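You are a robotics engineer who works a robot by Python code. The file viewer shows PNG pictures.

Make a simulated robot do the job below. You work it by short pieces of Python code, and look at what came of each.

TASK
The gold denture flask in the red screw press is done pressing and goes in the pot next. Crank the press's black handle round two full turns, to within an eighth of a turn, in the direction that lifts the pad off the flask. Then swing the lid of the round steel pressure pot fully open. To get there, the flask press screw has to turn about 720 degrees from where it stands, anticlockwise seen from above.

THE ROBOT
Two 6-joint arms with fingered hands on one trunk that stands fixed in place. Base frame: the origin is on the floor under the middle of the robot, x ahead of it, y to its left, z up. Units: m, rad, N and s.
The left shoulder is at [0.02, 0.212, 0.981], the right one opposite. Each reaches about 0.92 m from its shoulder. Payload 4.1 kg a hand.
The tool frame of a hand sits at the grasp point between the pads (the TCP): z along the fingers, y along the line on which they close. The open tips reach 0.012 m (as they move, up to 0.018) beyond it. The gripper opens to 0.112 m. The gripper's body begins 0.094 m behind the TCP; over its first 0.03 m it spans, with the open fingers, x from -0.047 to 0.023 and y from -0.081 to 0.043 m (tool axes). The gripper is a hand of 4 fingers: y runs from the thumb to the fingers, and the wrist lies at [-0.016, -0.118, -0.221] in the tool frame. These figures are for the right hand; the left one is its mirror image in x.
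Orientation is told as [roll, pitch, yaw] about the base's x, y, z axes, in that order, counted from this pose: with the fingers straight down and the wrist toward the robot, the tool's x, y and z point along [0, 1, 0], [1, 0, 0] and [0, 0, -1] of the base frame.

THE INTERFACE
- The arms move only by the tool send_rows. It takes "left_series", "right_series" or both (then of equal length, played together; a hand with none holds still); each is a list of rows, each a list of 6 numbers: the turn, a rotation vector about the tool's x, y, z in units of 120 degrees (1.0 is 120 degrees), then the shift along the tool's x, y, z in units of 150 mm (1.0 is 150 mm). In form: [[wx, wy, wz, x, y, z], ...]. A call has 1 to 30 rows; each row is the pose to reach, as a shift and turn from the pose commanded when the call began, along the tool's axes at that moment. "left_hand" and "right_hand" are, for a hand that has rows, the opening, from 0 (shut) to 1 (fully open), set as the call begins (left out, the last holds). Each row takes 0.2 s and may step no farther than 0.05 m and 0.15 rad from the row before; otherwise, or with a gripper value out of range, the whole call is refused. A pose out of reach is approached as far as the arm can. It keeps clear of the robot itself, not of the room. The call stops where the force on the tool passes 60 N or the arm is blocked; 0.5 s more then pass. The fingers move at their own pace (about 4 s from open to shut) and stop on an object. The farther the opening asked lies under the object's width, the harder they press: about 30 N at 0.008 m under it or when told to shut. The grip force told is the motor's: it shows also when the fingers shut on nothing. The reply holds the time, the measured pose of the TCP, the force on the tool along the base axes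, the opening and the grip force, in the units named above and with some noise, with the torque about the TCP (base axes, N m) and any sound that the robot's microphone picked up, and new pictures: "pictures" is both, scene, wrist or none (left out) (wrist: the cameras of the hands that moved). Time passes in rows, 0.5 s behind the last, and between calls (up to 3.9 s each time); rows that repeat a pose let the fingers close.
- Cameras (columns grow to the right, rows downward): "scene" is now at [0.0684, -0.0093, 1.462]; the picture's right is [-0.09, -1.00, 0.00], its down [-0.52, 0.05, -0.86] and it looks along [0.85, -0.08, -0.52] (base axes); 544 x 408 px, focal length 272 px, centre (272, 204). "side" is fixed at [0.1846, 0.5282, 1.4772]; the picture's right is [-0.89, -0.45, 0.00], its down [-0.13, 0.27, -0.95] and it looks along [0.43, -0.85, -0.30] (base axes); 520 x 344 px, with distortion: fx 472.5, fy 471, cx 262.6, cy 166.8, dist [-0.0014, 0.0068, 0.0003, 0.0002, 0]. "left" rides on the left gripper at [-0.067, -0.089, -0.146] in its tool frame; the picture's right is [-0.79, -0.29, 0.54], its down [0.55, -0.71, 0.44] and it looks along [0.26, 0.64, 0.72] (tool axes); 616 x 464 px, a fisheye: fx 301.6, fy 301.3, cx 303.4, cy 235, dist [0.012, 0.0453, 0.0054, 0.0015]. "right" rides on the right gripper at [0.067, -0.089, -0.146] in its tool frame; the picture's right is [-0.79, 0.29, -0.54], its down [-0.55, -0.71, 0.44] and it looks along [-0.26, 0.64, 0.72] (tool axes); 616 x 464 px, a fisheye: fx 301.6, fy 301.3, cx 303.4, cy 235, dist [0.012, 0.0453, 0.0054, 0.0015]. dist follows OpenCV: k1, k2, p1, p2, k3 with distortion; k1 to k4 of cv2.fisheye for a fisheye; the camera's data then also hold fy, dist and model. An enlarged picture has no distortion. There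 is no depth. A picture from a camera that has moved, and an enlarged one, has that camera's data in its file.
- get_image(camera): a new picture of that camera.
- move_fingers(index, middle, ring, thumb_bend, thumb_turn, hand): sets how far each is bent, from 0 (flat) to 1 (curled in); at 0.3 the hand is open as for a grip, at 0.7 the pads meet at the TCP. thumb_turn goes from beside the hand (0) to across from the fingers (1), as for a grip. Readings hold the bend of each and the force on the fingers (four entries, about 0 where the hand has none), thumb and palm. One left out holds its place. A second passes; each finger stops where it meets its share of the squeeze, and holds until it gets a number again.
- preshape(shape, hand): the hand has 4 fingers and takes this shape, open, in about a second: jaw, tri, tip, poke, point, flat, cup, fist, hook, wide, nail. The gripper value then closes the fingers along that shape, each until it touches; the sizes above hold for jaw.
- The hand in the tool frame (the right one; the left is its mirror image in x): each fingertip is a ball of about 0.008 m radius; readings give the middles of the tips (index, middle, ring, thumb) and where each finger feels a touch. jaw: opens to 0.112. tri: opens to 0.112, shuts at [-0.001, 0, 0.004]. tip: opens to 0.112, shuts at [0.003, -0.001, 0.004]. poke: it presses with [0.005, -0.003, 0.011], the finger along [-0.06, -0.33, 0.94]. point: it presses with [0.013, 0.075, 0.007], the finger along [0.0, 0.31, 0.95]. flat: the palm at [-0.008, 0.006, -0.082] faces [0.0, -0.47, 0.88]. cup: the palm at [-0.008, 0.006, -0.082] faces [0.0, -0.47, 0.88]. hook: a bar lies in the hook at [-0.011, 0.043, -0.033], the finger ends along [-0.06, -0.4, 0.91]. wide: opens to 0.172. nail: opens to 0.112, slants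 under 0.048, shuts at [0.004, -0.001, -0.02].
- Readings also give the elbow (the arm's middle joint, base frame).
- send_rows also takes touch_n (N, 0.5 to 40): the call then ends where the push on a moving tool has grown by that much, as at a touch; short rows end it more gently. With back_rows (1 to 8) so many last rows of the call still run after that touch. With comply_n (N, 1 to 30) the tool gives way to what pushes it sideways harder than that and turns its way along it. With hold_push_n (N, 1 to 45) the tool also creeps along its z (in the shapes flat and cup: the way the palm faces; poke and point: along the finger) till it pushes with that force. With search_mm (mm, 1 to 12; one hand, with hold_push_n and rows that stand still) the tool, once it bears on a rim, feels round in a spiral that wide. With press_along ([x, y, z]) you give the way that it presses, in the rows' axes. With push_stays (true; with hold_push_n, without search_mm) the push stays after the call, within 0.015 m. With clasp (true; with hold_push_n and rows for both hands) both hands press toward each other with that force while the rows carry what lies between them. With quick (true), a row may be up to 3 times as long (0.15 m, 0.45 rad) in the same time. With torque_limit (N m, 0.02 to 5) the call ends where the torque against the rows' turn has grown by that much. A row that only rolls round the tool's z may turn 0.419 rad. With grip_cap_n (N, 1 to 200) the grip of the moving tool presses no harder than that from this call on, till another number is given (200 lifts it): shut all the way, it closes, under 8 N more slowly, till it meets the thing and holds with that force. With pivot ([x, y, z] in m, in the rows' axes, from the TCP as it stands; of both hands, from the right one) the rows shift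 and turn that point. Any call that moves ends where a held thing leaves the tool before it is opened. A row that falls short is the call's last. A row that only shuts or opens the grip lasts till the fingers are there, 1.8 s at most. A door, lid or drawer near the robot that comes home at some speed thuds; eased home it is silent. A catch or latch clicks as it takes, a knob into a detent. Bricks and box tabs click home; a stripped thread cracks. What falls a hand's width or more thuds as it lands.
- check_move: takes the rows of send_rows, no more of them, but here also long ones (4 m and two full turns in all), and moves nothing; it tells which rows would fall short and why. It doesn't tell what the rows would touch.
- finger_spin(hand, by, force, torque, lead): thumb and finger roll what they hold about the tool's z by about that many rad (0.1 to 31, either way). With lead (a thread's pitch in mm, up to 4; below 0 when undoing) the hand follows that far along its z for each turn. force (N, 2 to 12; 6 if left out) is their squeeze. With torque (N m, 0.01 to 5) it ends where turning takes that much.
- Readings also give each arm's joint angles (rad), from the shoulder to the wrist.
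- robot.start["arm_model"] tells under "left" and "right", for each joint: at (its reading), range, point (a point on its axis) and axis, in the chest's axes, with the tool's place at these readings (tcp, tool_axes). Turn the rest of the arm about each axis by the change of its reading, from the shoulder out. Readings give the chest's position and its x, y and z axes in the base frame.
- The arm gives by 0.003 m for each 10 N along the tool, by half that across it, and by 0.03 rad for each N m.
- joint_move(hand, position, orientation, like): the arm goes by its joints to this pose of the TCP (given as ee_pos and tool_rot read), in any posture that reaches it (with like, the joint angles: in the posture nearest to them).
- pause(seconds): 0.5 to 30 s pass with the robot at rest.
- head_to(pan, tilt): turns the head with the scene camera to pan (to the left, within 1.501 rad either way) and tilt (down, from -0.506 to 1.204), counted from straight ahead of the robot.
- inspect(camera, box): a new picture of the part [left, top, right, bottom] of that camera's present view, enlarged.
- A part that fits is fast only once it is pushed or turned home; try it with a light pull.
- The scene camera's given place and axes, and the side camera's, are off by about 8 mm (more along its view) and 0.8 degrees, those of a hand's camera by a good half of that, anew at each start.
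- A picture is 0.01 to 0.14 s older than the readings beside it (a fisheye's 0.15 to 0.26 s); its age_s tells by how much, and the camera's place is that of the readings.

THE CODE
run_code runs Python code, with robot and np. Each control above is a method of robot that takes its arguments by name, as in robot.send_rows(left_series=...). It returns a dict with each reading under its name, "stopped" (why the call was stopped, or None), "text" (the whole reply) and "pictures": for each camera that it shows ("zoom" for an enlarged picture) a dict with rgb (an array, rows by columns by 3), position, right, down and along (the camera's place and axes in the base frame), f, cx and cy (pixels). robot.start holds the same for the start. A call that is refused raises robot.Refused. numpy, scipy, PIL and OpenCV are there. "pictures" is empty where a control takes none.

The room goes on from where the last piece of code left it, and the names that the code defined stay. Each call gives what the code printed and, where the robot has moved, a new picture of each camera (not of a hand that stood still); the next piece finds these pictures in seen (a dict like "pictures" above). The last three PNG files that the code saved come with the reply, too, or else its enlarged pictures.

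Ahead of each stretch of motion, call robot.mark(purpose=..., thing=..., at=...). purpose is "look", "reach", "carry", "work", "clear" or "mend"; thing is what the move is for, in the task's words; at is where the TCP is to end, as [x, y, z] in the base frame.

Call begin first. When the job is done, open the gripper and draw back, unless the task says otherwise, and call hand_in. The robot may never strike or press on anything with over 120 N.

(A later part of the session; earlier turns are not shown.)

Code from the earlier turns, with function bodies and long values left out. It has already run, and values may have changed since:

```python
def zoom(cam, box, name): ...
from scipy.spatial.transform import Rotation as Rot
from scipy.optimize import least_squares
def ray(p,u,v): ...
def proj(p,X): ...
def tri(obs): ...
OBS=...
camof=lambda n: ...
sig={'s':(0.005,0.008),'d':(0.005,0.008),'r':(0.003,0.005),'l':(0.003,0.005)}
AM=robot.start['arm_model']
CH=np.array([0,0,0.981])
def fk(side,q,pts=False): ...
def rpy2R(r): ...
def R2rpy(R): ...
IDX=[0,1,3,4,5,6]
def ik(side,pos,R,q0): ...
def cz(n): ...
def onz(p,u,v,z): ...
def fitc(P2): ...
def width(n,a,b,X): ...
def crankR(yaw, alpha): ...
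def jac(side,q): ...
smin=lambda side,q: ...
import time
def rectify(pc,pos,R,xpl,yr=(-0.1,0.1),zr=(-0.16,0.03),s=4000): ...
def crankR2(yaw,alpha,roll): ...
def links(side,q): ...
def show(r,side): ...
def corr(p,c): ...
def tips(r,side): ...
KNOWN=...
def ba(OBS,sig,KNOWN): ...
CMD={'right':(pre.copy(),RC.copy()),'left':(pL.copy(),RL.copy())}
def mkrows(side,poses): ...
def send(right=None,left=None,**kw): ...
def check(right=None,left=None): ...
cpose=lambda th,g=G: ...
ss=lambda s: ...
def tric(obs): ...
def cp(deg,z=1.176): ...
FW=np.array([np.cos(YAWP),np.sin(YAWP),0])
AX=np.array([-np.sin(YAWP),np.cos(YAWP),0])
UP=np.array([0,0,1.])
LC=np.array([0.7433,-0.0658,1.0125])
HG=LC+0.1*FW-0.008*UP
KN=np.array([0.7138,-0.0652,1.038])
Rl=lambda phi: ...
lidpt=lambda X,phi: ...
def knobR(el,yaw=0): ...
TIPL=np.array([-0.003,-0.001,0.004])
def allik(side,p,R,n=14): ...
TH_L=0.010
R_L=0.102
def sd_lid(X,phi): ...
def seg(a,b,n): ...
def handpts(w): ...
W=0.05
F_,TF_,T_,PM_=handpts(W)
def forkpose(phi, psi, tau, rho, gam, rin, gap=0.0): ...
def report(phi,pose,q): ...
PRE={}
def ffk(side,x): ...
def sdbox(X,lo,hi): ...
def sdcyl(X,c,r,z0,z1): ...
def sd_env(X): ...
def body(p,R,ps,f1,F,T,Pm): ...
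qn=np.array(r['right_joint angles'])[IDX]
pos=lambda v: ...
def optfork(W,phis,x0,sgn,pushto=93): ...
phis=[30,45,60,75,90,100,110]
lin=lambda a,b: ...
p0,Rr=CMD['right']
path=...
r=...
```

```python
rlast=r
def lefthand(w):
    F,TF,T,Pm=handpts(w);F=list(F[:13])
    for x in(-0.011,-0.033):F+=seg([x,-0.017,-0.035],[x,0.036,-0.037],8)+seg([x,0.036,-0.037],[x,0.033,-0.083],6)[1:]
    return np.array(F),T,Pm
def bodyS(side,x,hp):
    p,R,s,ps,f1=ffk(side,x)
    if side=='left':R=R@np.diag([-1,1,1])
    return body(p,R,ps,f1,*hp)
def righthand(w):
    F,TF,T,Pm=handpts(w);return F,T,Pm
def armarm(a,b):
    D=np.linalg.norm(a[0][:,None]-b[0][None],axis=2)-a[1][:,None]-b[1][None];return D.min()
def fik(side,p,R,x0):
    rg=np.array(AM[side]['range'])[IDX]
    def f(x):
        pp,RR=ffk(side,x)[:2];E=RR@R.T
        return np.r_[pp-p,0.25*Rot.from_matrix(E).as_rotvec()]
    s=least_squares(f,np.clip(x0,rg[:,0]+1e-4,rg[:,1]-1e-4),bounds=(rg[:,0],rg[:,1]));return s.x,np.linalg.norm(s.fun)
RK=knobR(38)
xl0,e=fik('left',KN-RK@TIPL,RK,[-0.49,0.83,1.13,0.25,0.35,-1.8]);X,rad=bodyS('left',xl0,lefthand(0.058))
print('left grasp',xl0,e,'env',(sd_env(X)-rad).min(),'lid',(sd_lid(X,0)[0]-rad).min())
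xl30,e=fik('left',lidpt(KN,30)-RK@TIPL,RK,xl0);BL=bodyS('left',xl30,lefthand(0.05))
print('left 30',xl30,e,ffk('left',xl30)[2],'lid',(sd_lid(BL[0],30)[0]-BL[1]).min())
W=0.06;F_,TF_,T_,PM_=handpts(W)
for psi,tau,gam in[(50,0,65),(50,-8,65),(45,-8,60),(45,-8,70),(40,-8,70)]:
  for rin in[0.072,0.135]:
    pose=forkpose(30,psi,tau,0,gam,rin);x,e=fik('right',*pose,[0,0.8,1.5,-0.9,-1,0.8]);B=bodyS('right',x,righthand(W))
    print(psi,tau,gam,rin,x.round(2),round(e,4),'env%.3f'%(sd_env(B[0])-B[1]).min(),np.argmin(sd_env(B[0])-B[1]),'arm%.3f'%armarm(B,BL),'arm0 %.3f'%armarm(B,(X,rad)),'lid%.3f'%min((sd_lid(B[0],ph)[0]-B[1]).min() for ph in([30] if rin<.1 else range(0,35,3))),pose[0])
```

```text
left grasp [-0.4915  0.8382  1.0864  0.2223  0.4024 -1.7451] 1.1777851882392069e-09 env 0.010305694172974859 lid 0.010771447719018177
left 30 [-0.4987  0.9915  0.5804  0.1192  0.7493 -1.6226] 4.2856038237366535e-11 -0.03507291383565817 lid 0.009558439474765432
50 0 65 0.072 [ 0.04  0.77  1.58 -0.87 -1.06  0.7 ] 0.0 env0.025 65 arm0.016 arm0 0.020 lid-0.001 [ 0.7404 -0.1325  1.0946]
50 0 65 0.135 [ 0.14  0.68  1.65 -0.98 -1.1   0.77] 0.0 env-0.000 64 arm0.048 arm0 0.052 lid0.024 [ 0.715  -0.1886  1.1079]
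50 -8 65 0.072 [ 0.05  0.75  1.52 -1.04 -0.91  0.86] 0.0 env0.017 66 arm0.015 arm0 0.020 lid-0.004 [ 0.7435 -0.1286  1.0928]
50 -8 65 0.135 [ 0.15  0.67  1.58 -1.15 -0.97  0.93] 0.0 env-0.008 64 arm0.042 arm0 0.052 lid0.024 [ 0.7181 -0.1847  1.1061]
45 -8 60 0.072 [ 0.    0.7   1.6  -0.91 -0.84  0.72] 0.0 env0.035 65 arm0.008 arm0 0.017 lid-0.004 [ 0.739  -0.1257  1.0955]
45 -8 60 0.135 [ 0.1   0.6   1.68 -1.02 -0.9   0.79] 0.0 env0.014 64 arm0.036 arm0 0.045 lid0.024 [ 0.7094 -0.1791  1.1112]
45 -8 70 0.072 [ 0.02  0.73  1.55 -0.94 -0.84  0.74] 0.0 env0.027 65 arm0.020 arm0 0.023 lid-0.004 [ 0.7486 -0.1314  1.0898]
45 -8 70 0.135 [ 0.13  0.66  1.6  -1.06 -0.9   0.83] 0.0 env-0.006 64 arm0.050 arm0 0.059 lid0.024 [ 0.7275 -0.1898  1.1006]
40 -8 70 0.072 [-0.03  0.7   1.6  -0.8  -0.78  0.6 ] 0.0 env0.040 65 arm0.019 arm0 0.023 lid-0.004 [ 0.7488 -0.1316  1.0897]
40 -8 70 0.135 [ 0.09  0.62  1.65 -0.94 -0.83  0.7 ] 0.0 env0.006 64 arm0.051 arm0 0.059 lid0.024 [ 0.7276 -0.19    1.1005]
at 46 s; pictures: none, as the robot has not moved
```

```python
HO=dict(psi=40,tau=0,rho=0,gam=68)
stage=forkpose(30,rin=0.13,gap=0.008,**HO);xs,e=fik('right',*stage,[0,0.8,1.5,-0.9,-1,0.8]);print(stage[0],xs,e)
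xr0,e=fik('right',*CMD['right'],np.array(rlast['right_joint angles'])[IDX])
preL=KN-RK@TIPL-0.045*RK[:,2]+np.array([0,0,0.008]);xlp,e=fik('left',preL,RK,xl0)
xls,e=fik('left',*CMD['left'],np.array(rlast['left_joint angles'])[IDX])
from scipy.spatial.transform import Slerp
def bez(Ps,s):
    Ps=[np.array(p,float) for p in Ps]
    while len(Ps)>1:Ps=[a+(b-a)*s for a,b in zip(Ps,Ps[1:])]
    return Ps[0]
slerp=lambda A,B,s:A@Rot.from_rotvec(s*Rot.from_matrix(A.T@B).as_rotvec()).as_matrix()
N=20;PR=[];PL=[];xr=xr0;xl=xls
pr0,Rr0=CMD['right'];pl0,Rl0=CMD['left']
for i,s in enumerate(ss(np.linspace(0,1,N+1)[1:])):
    PR.append((bez([pr0,[0.715,-0.21,1.25],[0.72,-0.185,1.19],stage[0]],s),slerp(Rr0,stage[1],s)))
    PL.append((bez([pl0,[0.47,0.0,1.22],preL+[-0.07,0,0.06],preL],s),slerp(Rl0,RK,s)))
    xr,er=fik('right',*PR[-1],xr);xl,el=fik('left',*PL[-1],xl)
    B=bodyS('right',xr,righthand(0.1-0.04*s));A=bodyS('left',xl,lefthand(0.1-0.04*s))
    print(i,xr.round(2),'%.4f s%.3f env%.3f'%(er,ffk('right',xr)[2],(sd_env(B[0])-B[1]).min()),xl.round(2),'%.4f s%.3f env%.3f'%(el,ffk('left',xl)[2],(sd_env(A[0])-A[1]).min()),'arm%.3f'%armarm(A,B))
```

```text
[ 0.7181 -0.1867  1.0969] [ 0.0736  0.6325  1.7528 -0.7589 -1.014   0.5237] 9.392387941723092e-11
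0 [-0.18  0.56  0.99  1.54 -0.81 -0.28] 0.0000 s-0.062 env0.017 [-1.11 -0.02  1.68 -0.66  1.39  0.89] 0.0000 s-0.099 env0.329 arm0.246
1 [-0.19  0.55  1.03  1.49 -0.8  -0.24] 0.0000 s-0.062 env0.017 [-1.1  -0.01  1.68 -0.67  1.35  0.85] 0.0000 s-0.097 env0.320 arm0.231
2 [-0.21  0.53  1.09  1.41 -0.79 -0.2 ] 0.0000 s-0.062 env0.017 [-1.07  0.02  1.68 -0.68  1.3   0.8 ] 0.0000 s-0.095 env0.306 arm0.209
3 [-0.23  0.52  1.16  1.31 -0.78 -0.14] 0.0000 s-0.062 env0.018 [-1.04  0.05  1.67 -0.7   1.23  0.73] 0.0000 s-0.091 env0.286 arm0.183
4 [-0.25  0.5   1.23  1.19 -0.77 -0.07] 0.0000 s-0.062 env0.021 [-1.    0.09  1.67 -0.72  1.14  0.66] 0.0000 s-0.086 env0.263 arm0.156
5 [-0.26  0.49  1.32  1.05 -0.77  0.01] 0.0000 s-0.063 env0.024 [-0.96  0.13  1.67 -0.74  1.04  0.57] 0.0000 s-0.081 env0.236 arm0.120
6 [-0.27  0.49  1.4   0.9  -0.77  0.09] 0.0000 s-0.064 env0.028 [-0.91  0.18  1.67 -0.77  0.94  0.48] 0.0000 s-0.074 env0.208 arm0.088
7 [-0.27  0.48  1.48  0.73 -0.78  0.18] 0.0000 s-0.067 env0.031 [-0.87  0.24  1.67 -0.79  0.83  0.39] 0.0000 s-0.066 env0.180 arm0.065
8 [-0.26  0.48  1.56  0.56 -0.8   0.26] 0.0000 s-0.071 env0.034 [-0.82  0.29  1.66 -0.82  0.71  0.29] 0.0000 s-0.058 env0.151 arm0.055
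9 [-0.24  0.49  1.63  0.38 -0.83  0.34] 0.0000 s-0.077 env0.036 [-0.78  0.34  1.65 -0.83  0.6   0.18] 0.0000 s-0.049 env0.123 arm0.053
10 [-0.21  0.5   1.69  0.2  -0.86  0.4 ] 0.0000 s-0.083 env0.038 [-0.74  0.4   1.64 -0.84  0.5   0.06] 0.0000 s-0.040 env0.097 arm0.043
11 [-0.17  0.51  1.74  0.03 -0.9   0.44] 0.0000 s-0.090 env0.039 [-0.7   0.45  1.61 -0.82  0.41 -0.08] 0.0000 s-0.032 env0.074 arm0.043
12 [-0.12  0.53  1.77 -0.13 -0.93  0.47] 0.0000 s-0.094 env0.042 [-0.66  0.5   1.58 -0.76  0.33 -0.27] 0.0000 s-0.025 env0.056 arm0.049
13 [-0.08  0.55  1.78 -0.28 -0.95  0.49] 0.0000 s-0.096 env0.041 [-0.64  0.55  1.52 -0.62  0.29 -0.51] 0.0000 s-0.022 env0.041 arm0.059
14 [-0.04  0.57  1.79 -0.42 -0.97  0.51] 0.0000 s-0.096 env0.035 [-0.62  0.6   1.45 -0.41  0.28 -0.82] 0.0000 s-0.024 env0.030 arm0.070
15 [ 0.    0.59  1.78 -0.53 -0.99  0.51] 0.0000 s-0.094 env0.031 [-0.6   0.64  1.37 -0.21  0.3  -1.11] 0.0000 s-0.030 env0.025 arm0.069
16 [ 0.03  0.61  1.77 -0.63 -1.    0.52] 0.0000 s-0.093 env0.028 [-0.58  0.67  1.31 -0.05  0.32 -1.35] 0.0000 s-0.037 env0.023 arm0.067
17 [ 0.05  0.62  1.76 -0.7  -1.01  0.52] 0.0000 s-0.092 env0.025 [-0.56  0.7   1.26  0.06  0.35 -1.51] 0.0000 s-0.042 env0.020 arm0.067
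18 [ 0.07  0.63  1.76 -0.74 -1.01  0.52] 0.0000 s-0.091 env0.022 [-0.55  0.71  1.24  0.12  0.37 -1.6 ] 0.0000 s-0.045 env0.019 arm0.067
19 [ 0.07  0.63  1.75 -0.76 -1.01  0.52] 0.0000 s-0.090 env0.021 [-0.54  0.72  1.23  0.14  0.37 -1.63] 0.0000 s-0.046 env0.018 arm0.067
at 46 s; pictures: none, as the robot has not moved
```

```python
PL=[];xr=xr0;mins=[]
for i,s in enumerate(ss(np.linspace(0,1,N+1)[1:])):
    xl=xls+(xlp-xls)*s;p_,R_,sm=ffk('left',xl)[:3];PL.append((p_,Rot.from_matrix(R_).as_matrix()))
    xr,er=fik('right',*PR[i],xr);B=bodyS('right',xr,righthand(0.11-0.05*s));A=bodyS('left',xl,lefthand(0.11-0.05*s))
    mins.append((abs(sm),(sd_env(A[0])-A[1]).min(),armarm(A,B)))
PL[-1]=(preL,RK)
def steps(side,ps):
    ps=[CMD[side]]+ps
    return max(np.linalg.norm(a[0]-b[0]) for a,b in zip(ps,ps[1:])),max(Rot.from_matrix(a[1].T@b[1]).magnitude() for a,b in zip(ps,ps[1:]))
print(np.min(mins,0),steps('left',PL),steps('right',PR));print(np.array([p for p,_ in PL])[::3])
c=check(right=PR,left=PL)
if 'every row is in reach' in c['text'] and np.min(mins,0)[1]>0.01 and np.min(mins,0)[2]>0.02:
    robot.mark(purpose='reach',thing="the lid of the pressure pot",at=list(KN))
    r=send(right=PR,left=PL,right_hand=0.06/0.112,left_hand=0.056/0.112)
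```

```text
[0.0464 0.013  0.0088] (np.float64(0.035031282269493216), 0.13503186101574108) (np.float64(0.017076676263212992), 0.12289215586226437)
[[ 0.3139  0.0734  1.2471]
 [ 0.3329  0.0468  1.2339]
 [ 0.3792  0.0022  1.2077]
 [ 0.4549 -0.0432  1.1723]
 [ 0.5472 -0.0712  1.1337]
 [ 0.6292 -0.0739  1.0999]
 [ 0.6737 -0.0656  1.0801]]
every row is in reach
left fingertips at the last pose, as now bent (base frame): [[0.67, -0.127, 1.068], [0.658, -0.05, 1.109], [0.664, -0.045, 1.125], [0.681, -0.001, 1.079]]
right fingertips at the last pose, as now bent (base frame): [[0.746, -0.177, 1.154], [0.759, -0.195, 1.147], [0.768, -0.216, 1.142], [0.687, -0.185, 1.04]]
at 46 s; pictures: scene, side
```

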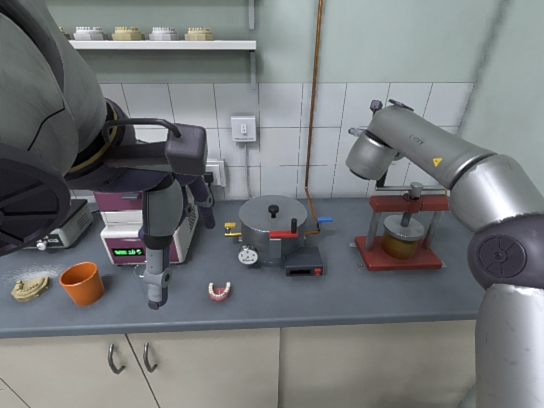

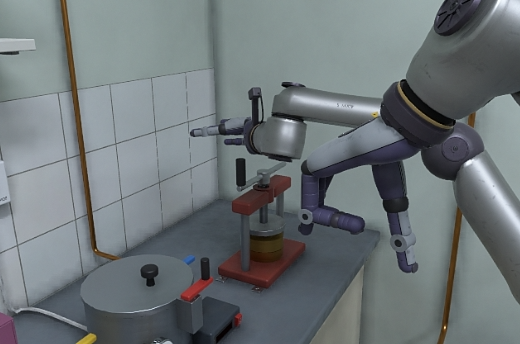

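```python
PL=[];xr=xr0;mins=[]
for i,s in enumerate(ss(np.linspace(0,1,N+1)[1:])):
    xl=xls+(xlp-xls)*s;p_,R_,sm=ffk('left',xl)[:3];R_=Rot.from_matrix(R_).as_matrix()
    p_=p_+np.array([0,0.04*4*s*(1-s),0.025*np.sin(np.pi*s**2)]);PL.append((p_,R_));xl,el=fik('left',p_,R_,xl)
    xr,er=fik('right',*PR[i],xr);B=bodyS('right',xr,righthand(0.11-0.05*s));A=bodyS('left',xl,lefthand(0.11-0.05*s))
    mins.append((abs(ffk('left',xl)[2]),(sd_env(A[0])-A[1]).min(),armarm(A,B)))
PL[-1]=(preL,RK)
print(np.min(mins,0),steps('left',PL))
c=check(right=PR,left=PL)
if 'every row is in reach' in c['text'] and np.min(mins,0)[1]>0.014 and np.min(mins,0)[2]>0.025:
    robot.mark(purpose='reach',thing="the lid of the pressure pot",at=list(KN))
    r=send(right=PR,left=PL,right_hand=0.06/0.112,left_hand=0.056/0.112)
```

```text
[0.0464 0.0178 0.0476] (np.float64(0.034999225210594176), 0.13503186101574108)
every row is in reach
left fingertips at the last pose, as now bent (base frame): [[0.67, -0.127, 1.068], [0.658, -0.05, 1.109], [0.664, -0.045, 1.125], [0.681, -0.001, 1.079]]
right fingertips at the last pose, as now bent (base frame): [[0.746, -0.177, 1.154], [0.759, -0.195, 1.147], [0.768, -0.216, 1.142], [0.687, -0.185, 1.04]]
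{'stopped': None, 'time_s': 50.9, 'ee_pos': [0.718, -0.1878, 1.0975], 'tool_rot': [0.704, -1.049, -0.045], 'contact_force': [-0.2, 0.4, -0.7], 'torque': [-0.03, 0.0, 0.0], 'gripper_width': 0.0591, 'grip_force': 0.1, 'shape': 'jaw', 'bend': [0.49, 0.49, 0.49, 0.49, 1.0], 'finger forces': [0.1, 0.0, 0.0, 0.0, 0.0, 0.0], 'fingertips': [[0.0091, 0.0371, 0.0041], [-0.0115, 0.0372, 0.0043], [-0.0322, 0.0389, 0.0], [-0.0002, -0.0383, 0.0034]], 'joint angles': [0.079, 0.632, 0.0, 1.752, -0.766, -1.019, 0.531], 'elbow': [0.2662, -0.3238, 1.2365], "right joints allow a turn about the tool's z of": [1.047, -1.396]}
cmd [ 0.7181 -0.1867  1.0969] [ 0.6981 -1.0472 -0.0419]
{'stopped': None, 'time_s': 50.9, 'ee_pos': [0.6766, -0.0647, 1.0794], 'tool_rot': [0.91, 0.007, -1.615], 'contact_force': [-0.5, -0.5, -0.5], 'torque': [-0.01, -0.01, -0.02], 'gripper_width': 0.0547, 'grip_force': 0.0, 'shape': 'tip', 'bend': [0.51, 0.91, 0.94, 0.5, 1.0], 'finger forces': [0.0, 0.1, 0.0, 0.0, 0.1, 0.0], 'fingertips': [[-0.009, 0.034, 0.0043], [0.0109, -0.0166, -0.0351], [0.0273, -0.0213, -0.0445], [0.0002, -0.0366, 0.0026]], 'joint angles': [-0.545, 0.717, 0.0, 1.223, 0.126, 0.382, -1.625], 'elbow': [0.2529, 0.168, 1.269], "left joints allow a turn about the tool's z of": [0.698, -0.349]}
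cmd [ 0.677  -0.0647  1.0785] [ 0.9076  0.     -1.6127]
["left joints allow a turn about the tool's z of: [0.698, -0.349]", "right joints allow a turn about the tool's z of: [1.047, -1.396]"]
at 51 s; pictures: scene, right, left, side
```

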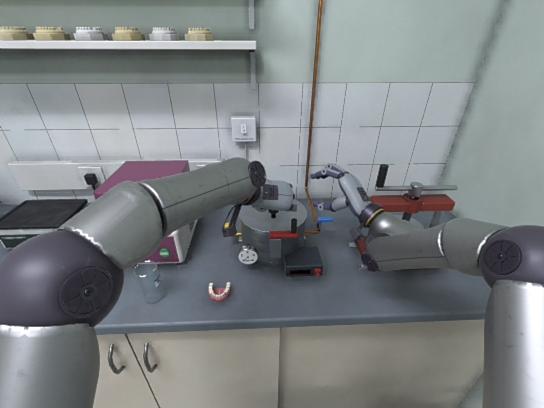

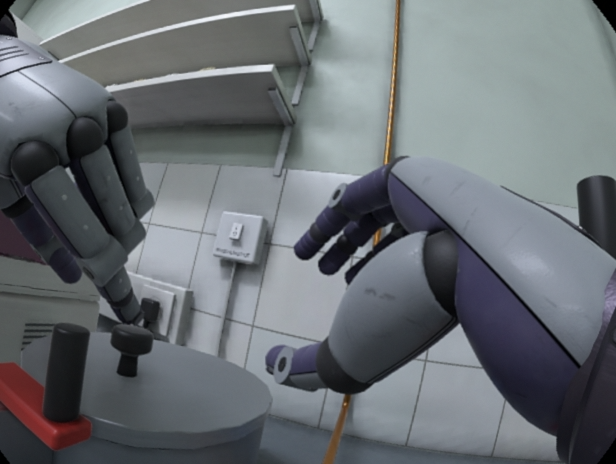

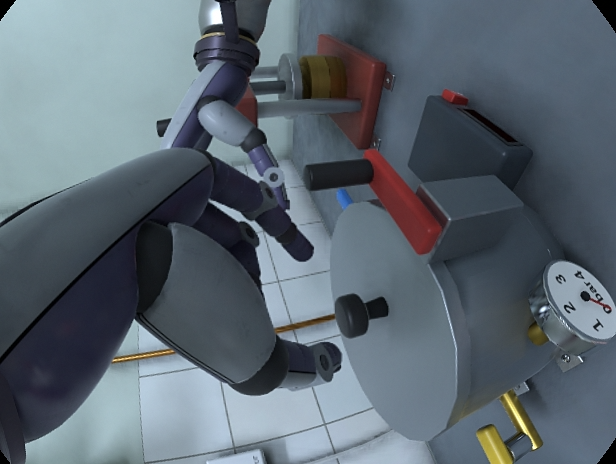

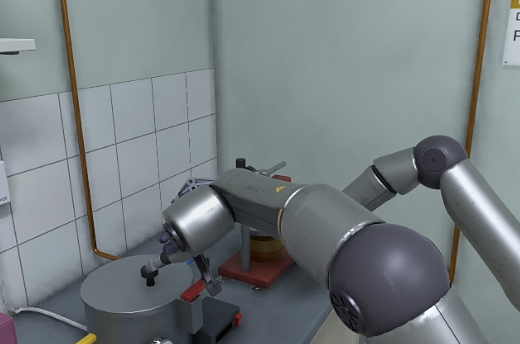

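```python
r2=r
zoom('left',[260,140,480,400],'l_k')
zoom('right',[20,240,300,460],'r_k')
```

```text
l_k {'position': array([0.5255, 0.0307, 1.1181]), 'right': array([-0.0486,  0.2962, -0.9539]), 'down': array([0.7148, 0.6774, 0.1739]), 'along': array([ 0.6977, -0.6733, -0.2447]), 'f': 591.0, 'cx': 140.9, 'cy': 215.3, 'age_s': 0.203, 'rgb': (616, 616, 3)}
r_k {'position': array([ 0.5377, -0.2231,  1.0976]), 'right': array([ 0.1882, -0.9623,  0.1966]), 'down': array([ 0.2364, -0.15  , -0.96  ]), 'along': array([0.9533, 0.2271, 0.1992]), 'f': 405.3, 'cx': 620.4, 'cy': 58.0, 'age_s': 0.243, 'rgb': (616, 616, 3)}
at 51 s; pictures: l_k.png, r_k.png
```

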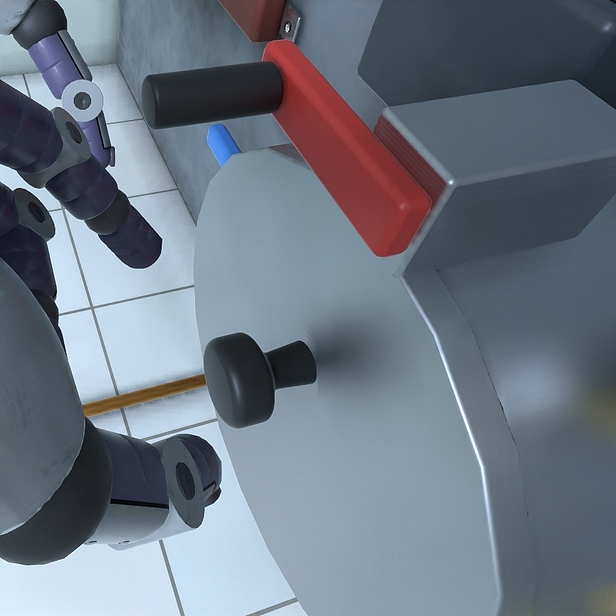

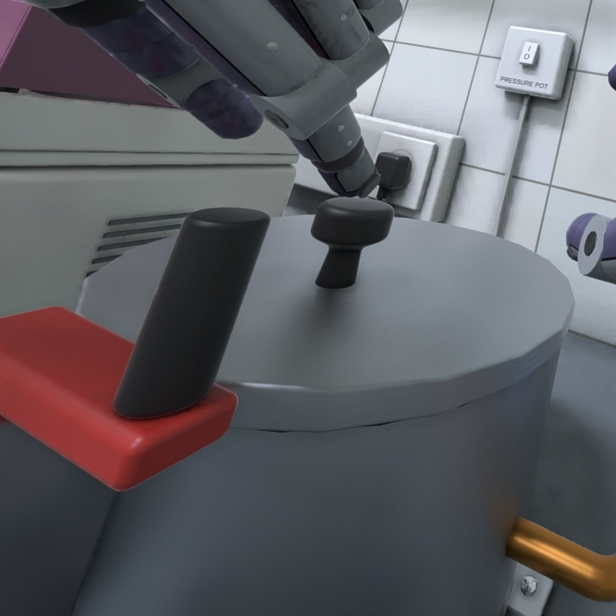

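```python
print(tric({'l_k':(220,383),'r_k':(355,204)}),tric({'l_k':(306,362),'r_k':(335,283)}),tric({'l_k':(149,101),'r_k':(229,215)}))
OBS['ktop'].update({'l_k':(220,383),'r_k':(355,204)});OBS['kbase'].update({'l_k':(306,362),'r_k':(335,283)});OBS['ltop'].update({'l_k':(149,101),'r_k':(229,215)})
OBS['bolt1b'].update({'l_k':(288,27)})
T2=tips(r2,'left');print([proj(cz('l_k'),t) for t in T2],[proj(cz('r_k'),t) for t in T2])
KNOWN.append(('l_k',T2[0],(140,247)))
C,P=ba(OBS,sig,KNOWN)
print('cap centre',tric({'l_k':(240,380),'r_k':(352,221)}))
o,d=ray(cz('r_k'),352,389);A=onz(cz('r_k'),352,389,1.0125);o,d=ray(cz('r_k'),340,429);t=np.linalg.norm((A-o)[:2])/np.linalg.norm(d[:2]);print(A,o+t*d,np.linalg.norm((A-LC)[:2]))
```

```text
(array([ 0.7159, -0.0624,  1.0469]), np.float64(0.0027886623589355223)) (array([ 0.7183, -0.0631,  1.0113]), np.float64(0.0034636809877436783)) (array([ 0.6256, -0.1071,  1.0637]), np.float64(0.0026329613808093477))
[array([140.3131, 235.4405]), array([ 45.0325, 370.708 ]), array([-32.3191, 414.182 ]), array([187.8771, 454.4344])] [array([363.5886, 169.4702]), array([253.4007,  37.2797]), array([269.5088,  -6.4675]), array([251.8729, 115.1473])]
htop [ 0.6738 -0.345   1.1821] [0.0011 0.0006 0.0007]
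hbot [ 0.6742 -0.3456  1.1229] [0.0011 0.0006 0.0008]
hub [ 0.6716 -0.4453  1.1255] [0.0014 0.001  0.001 ]
barn [ 0.6764 -0.3371  1.1144] [0.0012 0.0008 0.0009]
barf [ 0.6662 -0.5553  1.1149] [0.0035 0.0036 0.0023]
bolt1 [ 0.7264 -0.3259  0.8826] [0.0015 0.0008 0.0016]
bolt2 [ 0.6289 -0.3213  0.8829] [0.0011 0.0006 0.0015]
padc [ 0.6724 -0.4457  0.9804] [0.0017 0.0013 0.0016]
ktop [ 0.7144 -0.0675  1.0465] [0.0009 0.0006 0.0006]
kbase [ 0.7165 -0.0672  1.0127] [0.0009 0.0006 0.0007]
ltop [ 0.6248 -0.112   1.0637] [0.0007 0.0006 0.0005]
gauge [0.6313 0.0107 0.941 ] [0.0018 0.0009 0.0017]
sw [ 0.5959 -0.1803  0.9004] [0.0012 0.0008 0.0014]
bolt1b [ 0.7279 -0.3258  0.8821] [0.0012 0.0011 0.0013]
{'d': array([-0.0027, -0.0058,  0.0081, -0.004 ,  0.0033,  0.0085]), 'l': array([ 0.0034, -0.0033,  0.0088, -0.006 , -0.0054,  0.0076]), 'r': array([-0.0028, -0.0005,  0.0039, -0.001 ,  0.0011,  0.0087]), 's': array([-0.0027,  0.0046, -0.0007, -0.0066, -0.0056, -0.0045])} 50.41284493006447 [-1.9549 -3.0575 -2.6029 -1.3308 -1.9997 -2.2609  1.2243 -2.4859  3.7943 -0.1235  5.1988 -1.3892 -1.7904 -0.3716 -1.3896 -2.7182 -1.0111 -0.1741 -2.9978
  3.8565]
cap centre (array([ 0.7156, -0.0666,  1.0393]), np.float64(0.0002394288349743904))
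[ 0.6638 -0.1292  1.0125] [ 0.6637 -0.129   1.0021] 0.1016589034570967
at 51 s; pictures: none, as the robot has not moved
```

```python
KN=np.array([0.7155,-0.0665,1.038]);LC=np.array([0.7455,-0.0678,1.0125]);HG=LC+0.1*FW-0.008*UP
TIPL=np.array([-0.004,-0.001,0.0035])
for el,rz in[(38,0),(38,-6),(40,-6),(40,-10),(42,-10)]:
    R=knobR(el)@Rot.from_euler('z',rz,degrees=True).as_matrix();out=[];x=xl0
    for phi in[0,15,28,32]:
        x,e=fik('left',lidpt(KN,phi)-R@TIPL,R,x);B=bodyS('left',x,lefthand(0.055))
        out.append('e%.3f s%.3f env%.3f lid%.3f'%(e,ffk('left',x)[2],(sd_env(B[0])-B[1]).min(),(sd_lid(B[0],phi)[0]-B[1]).min()))
    print(el,rz,R@np.array([-0.008,0.0465,0.001]),out)
```

```text
38 0 [-0.0061 -0.0463 -0.0069] ['e0.000 s-0.053 env0.012 lid0.011', 'e0.000 s-0.060 env0.045 lid0.011', 'e0.000 s-0.037 env0.074 lid0.010', 'e0.000 s-0.022 env0.083 lid0.010']
38 -6 [-0.0031 -0.047  -0.0031] ['e0.000 s-0.041 env0.015 lid0.014', 'e0.000 s-0.054 env0.047 lid0.014', 'e0.000 s-0.049 env0.077 lid0.014', 'e0.000 s-0.040 env0.086 lid0.014']
40 -6 [-0.0032 -0.047  -0.003 ] ['e0.000 s-0.047 env0.018 lid0.014', 'e0.000 s-0.061 env0.050 lid0.014', 'e0.000 s-0.042 env0.080 lid0.014', 'e0.000 s-0.030 env0.088 lid0.014']
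40 -10 [-0.0011 -0.0472 -0.0005] ['e0.000 s-0.039 env0.019 lid0.016', 'e0.000 s-0.052 env0.052 lid0.015', 'e0.000 s-0.050 env0.081 lid0.015', 'e0.000 s-0.041 env0.089 lid0.015']
42 -10 [-0.0011 -0.0472 -0.0005] ['e0.000 s-0.045 env0.022 lid0.016', 'e0.000 s-0.058 env0.055 lid0.015', 'e0.000 s-0.042 env0.083 lid0.015', 'e0.000 s-0.031 env0.089 lid0.015']
at 51 s; pictures: none, as the robot has not moved
```

```python
RK2=knobR(40)@Rot.from_euler('z',-10,degrees=True).as_matrix()
g=KN-RK2@TIPL;pl0,Rl0=CMD['left']
PL=[(pl0+(g-pl0)*s,slerp(Rl0,RK2,s)) for s in ss(np.linspace(0,1,7)[1:])]
robot.mark(purpose='reach',thing="the lid of the pressure pot",at=list(g))
r=send(left=PL,left_hand=0.046/0.112)
print(tips(r,'left'))
if not r['stopped'] and np.linalg.norm(np.array(r['left_ee_pos'])-g)<0.004:
    r=send(left=[(g,RK2)],left_hand=0.021/0.112)
    print(tips(r,'left'))
zoom('left',[230,160,390,320],'l_k2')
zoom('right',[60,280,220,420],'r_k2')
```

```text
{'stopped': None, 'time_s': 52.7, 'ee_pos': [0.717, -0.0684, 1.0435], 'tool_rot': [0.867, -0.136, -1.5], 'contact_force': [0.1, 0.7, 0.4], 'torque': [0.0, 0.03, -0.02], 'gripper_width': 0.0466, 'grip_force': 0.0, 'shape': 'tip', 'bend': [0.54, 0.91, 0.94, 0.53, 1.0], 'finger forces': [0.1, 0.0, 0.1, 0.1, 0.1, 0.0], 'fingertips': [[-0.0094, 0.0296, 0.0044], [0.0109, -0.0166, -0.0351], [0.0273, -0.0213, -0.0445], [-0.001, -0.0316, 0.0034]], 'joint angles': [-0.49, 0.834, 0.0, 1.119, 0.264, 0.295, -1.627], 'elbow': [0.284, 0.1548, 1.2378], "left joints allow a turn about the tool's z of": [0.524, -0.349]}
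cmd [ 0.7155 -0.0668  1.0434] [ 0.8651 -0.1334 -1.4998]
["left joints allow a turn about the tool's z of: [0.524, -0.349]"]
[[ 0.7164 -0.0992  1.0376]
 [ 0.6959 -0.0492  1.072 ]
 [ 0.6988 -0.0418  1.0898]
 [ 0.7168 -0.0374  1.0363]]
{'stopped': None, 'time_s': 53.8, 'ee_pos': [0.7165, -0.0686, 1.0439], 'tool_rot': [0.864, -0.136, -1.499], 'contact_force': [-1.0, 2.6, 0.0], 'mean force': [-0.12, 1.07, 0.26], 'torque': [-0.09, -0.02, 0.08], 'gripper_width': 0.0264, 'grip_force': 26.9, 'shape': 'tip', 'bend': [0.63, 0.96, 0.98, 0.6, 1.0], 'finger forces': [23.9, 0.0, 0.0, 0.0, 26.5, 0.1], 'fingertips': [[-0.0072, 0.0196, 0.0048], [0.0111, -0.0187, -0.0442], [0.027, -0.0229, -0.0537], [0.0014, -0.0212, 0.0037]], 'touch': [[-0.0061, 0.0147, 0.0051], None, None, [-0.0016, -0.0171, 0.0054]], 'joint angles': [-0.489, 0.834, 0.0, 1.121, 0.267, 0.295, -1.63], 'elbow': [0.284, 0.1548, 1.2378], "left joints allow a turn about the tool's z of": [0.524, -0.349]}
cmd [ 0.7155 -0.0668  1.0434] [ 0.8651 -0.1334 -1.4998]
["left joints allow a turn about the tool's z of: [0.524, -0.349]"]
[[ 0.717  -0.0892  1.038 ]
 [ 0.6885 -0.047   1.0782]
 [ 0.6911 -0.0401  1.0957]
 [ 0.7187 -0.0476  1.0397]]
l_k2 {'position': array([0.5561, 0.015 , 1.0765]), 'right': array([-0.113 ,  0.1468, -0.9826]), 'down': array([0.636 , 0.7705, 0.0419]), 'along': array([ 0.7634, -0.6203, -0.1805]), 'f': 1103.0, 'cx': 281.4, 'cy': 287.6, 'age_s': 0.213, 'rgb': (616, 616, 3)}
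r_k2 {'position': array([ 0.5377, -0.2227,  1.0976]), 'right': array([ 0.1879, -0.9624,  0.1963]), 'down': array([ 0.2364, -0.1497, -0.9601]), 'along': array([0.9533, 0.2268, 0.1994]), 'f': 721.5, 'cx': 821.8, 'cy': -60.4, 'age_s': 0.253, 'rgb': (616, 616, 3)}
at 54 s; pictures: scene, left, side, l_k2.png, r_k2.png
```

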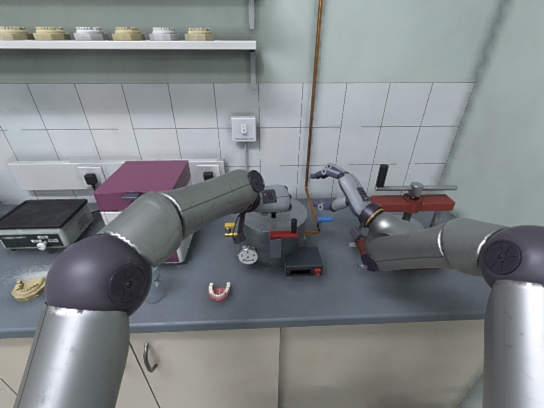

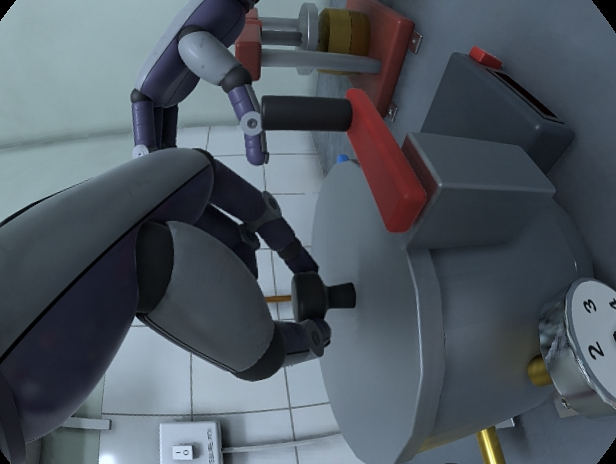

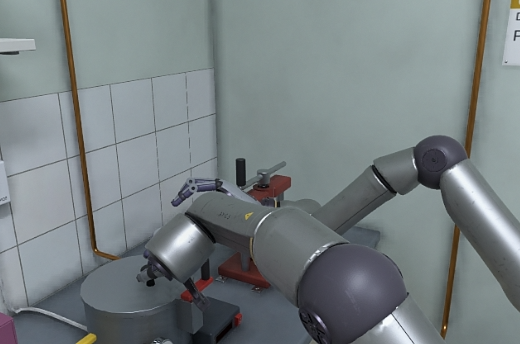

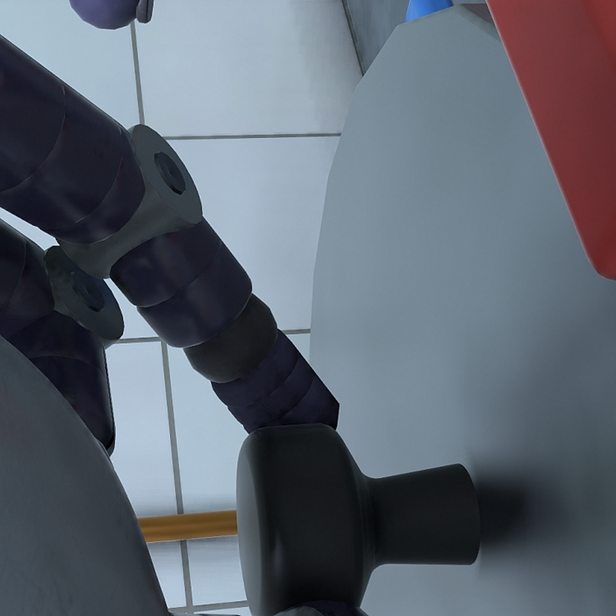

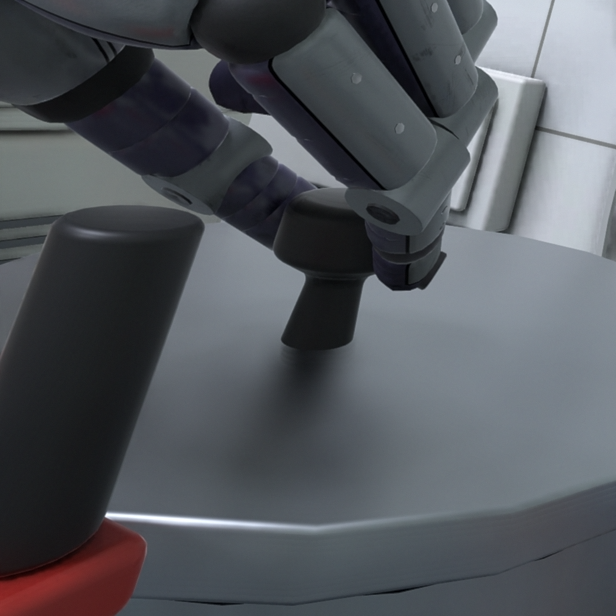

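```python
kpose=lambda phi:(lidpt(KN,phi)-RK2@TIPL,RK2)
robot.mark(purpose='work',thing="the lid of the pressure pot",at=list(kpose(30)[0]))
r=send(left=[kpose(a) for a in np.arange(2,15,2)],touch_n=18)
print(tips(r,'left'))
zoom('right',[20,240,300,460],'r_k3')
zoom('side',[70,215,220,330],'d_k3')
```

```text
{'stopped': 'stopped in row 7 (left hand): the held thing left the tool; the commanded pose is now the measured one', 'time_s': 55.5, 'ee_pos': [0.7243, -0.0657, 1.07], 'tool_rot': [0.868, -0.135, -1.502], 'contact_force': [-0.4, -0.4, 0.3], 'torque': [-0.03, -0.02, 0.0], 'gripper_width': 0.0192, 'grip_force': 0.0, 'shape': 'tip', 'bend': [0.63, 0.91, 0.94, 0.63, 1.0], 'finger forces': [0.1, 0.1, 0.1, 0.0, 0.0, 0.0], 'fingertips': [[-0.0077, 0.0172, 0.0037], [0.0106, -0.0155, -0.035], [0.0268, -0.0214, -0.0465], [-0.0006, -0.0191, 0.0023]], 'joint angles': [-0.497, 0.841, 0.0, 1.025, 0.192, 0.38, -1.552], 'elbow': [0.2853, 0.1514, 1.2395], "left joints allow a turn about the tool's z of": [0.524, -0.175]}
cmd [ 0.7243 -0.0657  1.07  ] [ 0.868 -0.135 -1.502]
["left joints allow a turn about the tool's z of: [0.524, -0.175]", 'stopped in row 7 (left hand): the held thing left the tool; the commanded pose is now the measured one']
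[[ 0.7234 -0.084   1.0641]
 [ 0.7032 -0.0476  1.0983]
 [ 0.7043 -0.039   1.1172]
 [ 0.7244 -0.047   1.0655]]
r_k3 {'position': array([ 0.5377, -0.2228,  1.0976]), 'right': array([ 0.1878, -0.9624,  0.1963]), 'down': array([ 0.2364, -0.1497, -0.9601]), 'along': array([0.9534, 0.2267, 0.1994]), 'f': 405.3, 'cx': 620.4, 'cy': 58.0, 'age_s': 0.239, 'rgb': (616, 616, 3)}
d_k3 {'position': array([0.1846, 0.5282, 1.4772]), 'right': array([-0.8934, -0.4493,  0.    ]), 'down': array([-0.1348,  0.268 , -0.9539]), 'along': array([ 0.4286, -0.8522, -0.3   ]), 'f': 1420.0, 'cx': 613.3, 'cy': -145.4, 'age_s': 0.042, 'rgb': (347, 520, 3)}
at 56 s; pictures: scene, left, side, r_k3.png, d_k3.png
```

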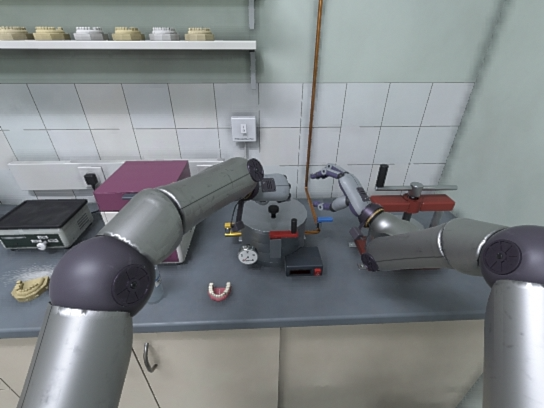

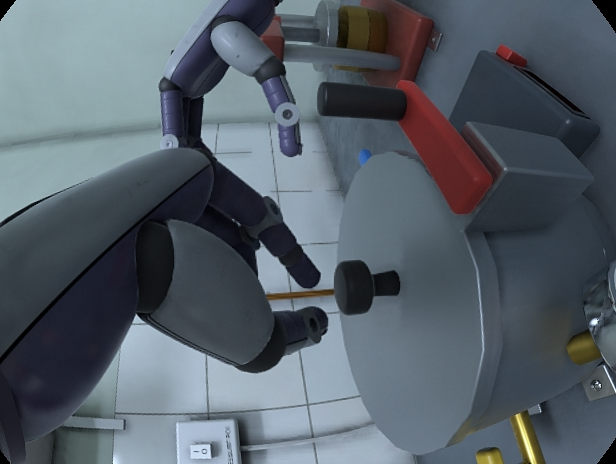

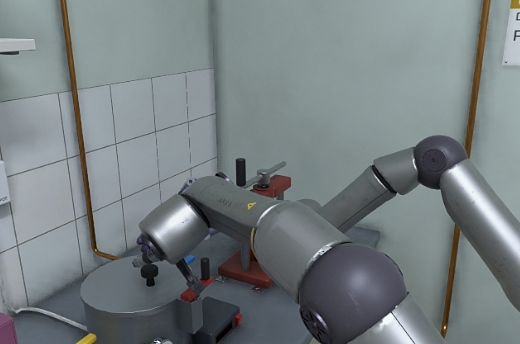

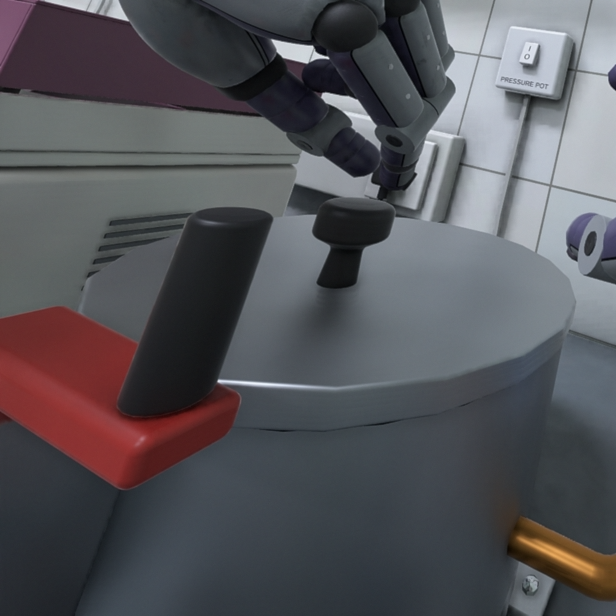

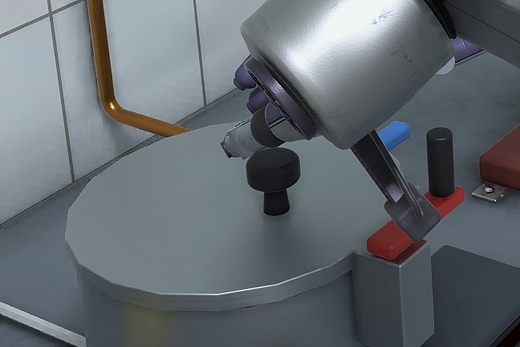

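```python
KN=np.array([0.7165,-0.067,1.0225]);TIPL=np.array([-0.004,-0.001,0.003])
RK2=knobR(38)@Rot.from_euler('z',-10,degrees=True).as_matrix()
g=KN-RK2@TIPL;pl0,Rl0=CMD['left']
x,e=fik('left',g,RK2,xl0);B=bodyS('left',x,lefthand(0.045));print(x,ffk('left',x)[2],(sd_env(B[0])-B[1]).min(),np.argmin(sd_env(B[0])-B[1]),np.sort(sd_env(B[0])-B[1])[:6],(sd_lid(B[0],0)[0]-B[1]).min(),B[0][-6])
print((sdcyl(B[0],(0.6248,-0.112),0.009,1.0,1.065)-B[1]).min())
```

```text
[-0.4749  0.8353  1.1669  0.4002  0.2295 -1.7929] -0.03135605351760616 0.008189136507813798 62 [0.0082 0.0086 0.0093 0.0102 0.0128 0.0134] -0.00018606505639650293 [0.5548 0.0156 1.0533]
0.007404820409825595
at 56 s; pictures: none, as the robot has not moved
```

```python
RK2=knobR(40)@Rot.from_euler('z',-10,degrees=True).as_matrix()
g=KN-RK2@TIPL
robot.mark(purpose='mend',thing="the lid of the pressure pot",at=list(g))
PL=[(pl0+(g-pl0)*s,slerp(Rl0,RK2,s)) for s in [0.02,0.06,0.12,0.22,0.4,0.65,0.87,1.0]]
r=send(left=PL,left_hand=0.044/0.112)
print(tips(r,'left'))
if not r['stopped'] and np.linalg.norm(np.array(r['left_ee_pos'])-g)<0.004:
    r=send(left=[(g,RK2)],left_hand=0.0)
    print(tips(r,'left'))
zoom('left',[250,220,410,380],'l_k2')
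zoom('right',[60,280,220,420],'r_k2')
```

```text
{'stopped': None, 'time_s': 57.9, 'ee_pos': [0.7174, -0.0676, 1.0282], 'tool_rot': [0.869, -0.135, -1.502], 'contact_force': [-0.6, -0.7, 0.8], 'torque': [0.03, -0.02, 0.02], 'gripper_width': 0.0446, 'grip_force': 0.1, 'shape': 'tip', 'bend': [0.55, 0.91, 0.94, 0.54, 1.0], 'finger forces': [0.1, 0.0, 0.0, 0.0, 1.1, 0.1], 'fingertips': [[-0.0091, 0.0289, 0.0056], [0.0106, -0.0155, -0.035], [0.0264, -0.0211, -0.0444], [0.0017, -0.0315, 0.0029]], 'touch': [None, None, None, [-0.003, -0.0345, 0.0128]], 'joint angles': [-0.48, 0.843, 0.0, 1.143, 0.325, 0.267, -1.696], 'elbow': [0.2879, 0.1554, 1.236], "left joints allow a turn about the tool's z of": [0.698, -0.175]}
cmd [ 0.7168 -0.0673  1.0276] [ 0.8651 -0.1334 -1.4998]
["left joints allow a turn about the tool's z of: [0.698, -0.175]"]
[[ 0.7179 -0.0977  1.0216]
 [ 0.6962 -0.0495  1.0565]
 [ 0.6987 -0.0413  1.0737]
 [ 0.7186 -0.0363  1.0234]]
{'stopped': None, 'time_s': 60.2, 'ee_pos': [0.7153, -0.0685, 1.0284], 'tool_rot': [0.867, -0.139, -1.5], 'contact_force': [-1.1, -3.1, 0.9], 'mean force': [-0.15, -0.77, 0.73], 'torque': [-0.18, -0.03, 0.0], 'gripper_width': 0.0066, 'grip_force': 30.2, 'shape': 'tip', 'bend': [0.68, 0.94, 0.98, 0.65, 1.0], 'finger forces': [30.5, 0.1, 0.1, 0.0, 28.2, 0.1], 'fingertips': [[-0.0071, 0.0091, 0.0044], [0.0113, -0.0173, -0.041], [0.0269, -0.0242, -0.0534], [0.0, -0.0129, 0.0023]], 'touch': [[-0.0056, 0.0062, 0.0067], None, None, [-0.0014, -0.0084, 0.0024]], 'joint angles': [-0.478, 0.843, 0.0, 1.141, 0.337, 0.269, -1.705], 'elbow': [0.2879, 0.1554, 1.236], "left joints allow a turn about the tool's z of": [0.698, -0.175]}
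cmd [ 0.7168 -0.0673  1.0276] [ 0.8651 -0.1334 -1.4998]
["left joints allow a turn about the tool's z of: [0.698, -0.175]"]
[[ 0.7148 -0.0787  1.0215]
 [ 0.6899 -0.0482  1.0608]
 [ 0.6898 -0.0386  1.0796]
 [ 0.7162 -0.0558  1.0251]]
l_k2 {'position': array([0.5552, 0.0144, 1.0595]), 'right': array([-0.1132,  0.1436, -0.9832]), 'down': array([0.6366, 0.7702, 0.0392]), 'along': array([ 0.7628, -0.6215, -0.1785]), 'f': 1039.1, 'cx': 201.8, 'cy': 53.7, 'age_s': 0.216, 'rgb': (616, 616, 3)}
r_k2 {'position': array([ 0.5377, -0.2229,  1.0976]), 'right': array([ 0.1878, -0.9625,  0.1962]), 'down': array([ 0.2365, -0.1496, -0.9601]), 'along': array([0.9534, 0.2267, 0.1994]), 'f': 721.5, 'cx': 821.8, 'cy': -60.4, 'age_s': 0.256, 'rgb': (616, 616, 3)}
at 60 s; pictures: scene, left, side, l_k2.png, r_k2.png
```

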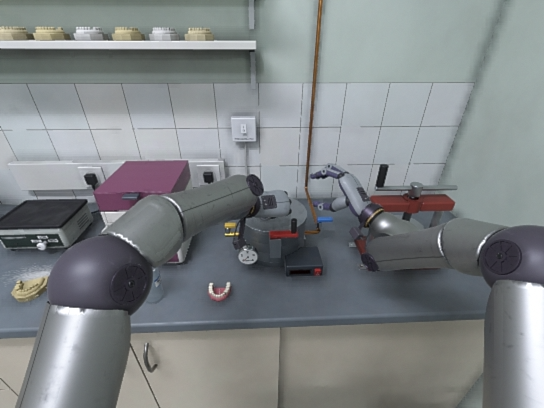

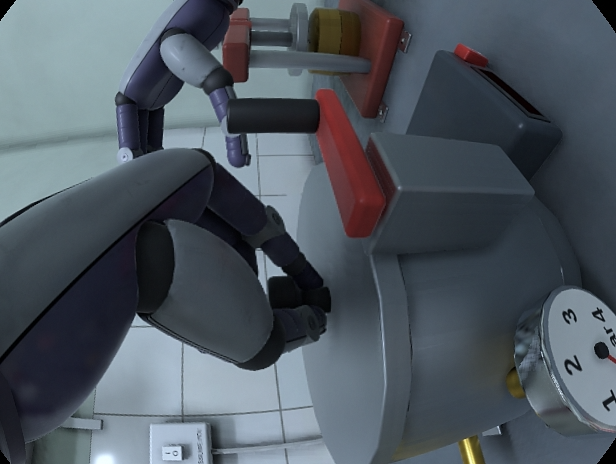

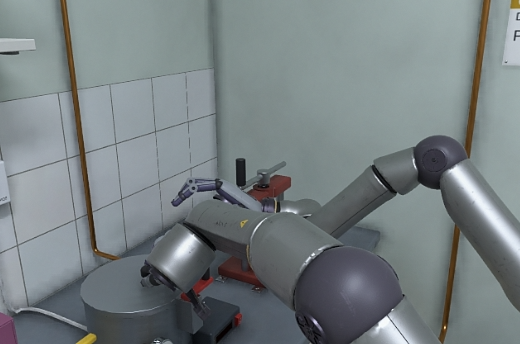

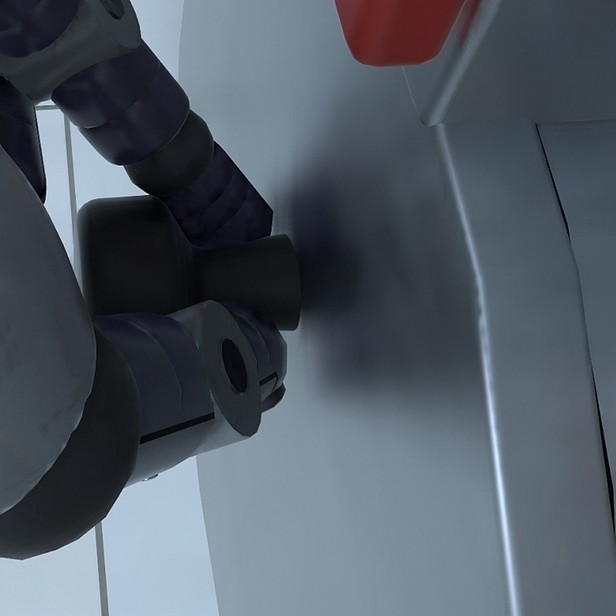

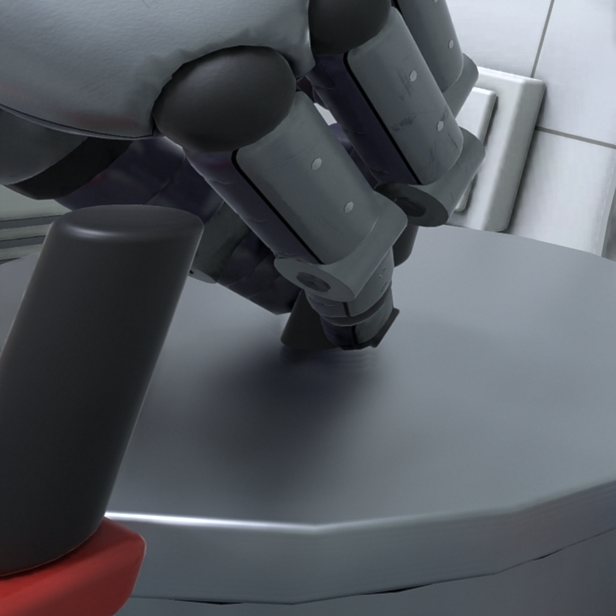

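```python
robot.mark(purpose='work',thing="the lid of the pressure pot",at=list(kpose(30)[0]))
r=send(left=[(g+np.array([0.004,0,0.009])*s,RK2) for s in (0.3,0.65,1)],touch_n=20)
print(tips(r,'left'))
zoom('left',[250,220,410,380],'l_k2')
zoom('right',[60,280,220,420],'r_k2')
```

```text
{'stopped': None, 'time_s': 61.2, 'ee_pos': [0.7173, -0.0693, 1.0301], 'tool_rot': [0.856, -0.134, -1.504], 'contact_force': [-7.3, -2.2, -8.5], 'torque': [-0.15, -0.03, 0.01], 'gripper_width': 0.006, 'grip_force': 29.9, 'shape': 'tip', 'bend': [0.68, 1.0, 1.0, 0.65, 1.0], 'finger forces': [29.5, 0.0, 0.0, 0.1, 30.0, 0.1], 'fingertips': [[-0.0071, 0.0091, 0.0044], [0.0118, -0.0205, -0.0545], [0.0281, -0.0235, -0.0619], [0.0, -0.0129, 0.0023]], 'touch': [[-0.0061, 0.0049, 0.0048], None, None, [-0.0001, -0.0089, 0.0008]], 'joint angles': [-0.48, 0.846, 0.0, 1.124, 0.311, 0.291, -1.676], 'elbow': [0.2863, 0.1554, 1.2318], "left joints allow a turn about the tool's z of": [0.524, -0.349]}
cmd [ 0.7208 -0.0673  1.0366] [ 0.8651 -0.1334 -1.4998]
["left joints allow a turn about the tool's z of: [0.524, -0.349]"]
[[ 0.7166 -0.0795  1.0231]
 [ 0.6822 -0.0453  1.0716]
 [ 0.6869 -0.0397  1.0882]
 [ 0.7182 -0.0566  1.0269]]
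l_k2 {'position': array([0.5555, 0.0145, 1.064 ]), 'right': array([-0.1229,  0.1485, -0.9813]), 'down': array([0.6403, 0.7674, 0.0358]), 'along': array([ 0.7582, -0.6239, -0.1893]), 'f': 1039.1, 'cx': 201.8, 'cy': 53.7, 'age_s': 0.203, 'rgb': (616, 616, 3)}
r_k2 {'position': array([ 0.5377, -0.2229,  1.0976]), 'right': array([ 0.1878, -0.9625,  0.1962]), 'down': array([ 0.2364, -0.1496, -0.9601]), 'along': array([0.9534, 0.2266, 0.1994]), 'f': 721.5, 'cx': 821.8, 'cy': -60.4, 'age_s': 0.243, 'rgb': (616, 616, 3)}
at 61 s; pictures: scene, side, l_k2.png, r_k2.png
```

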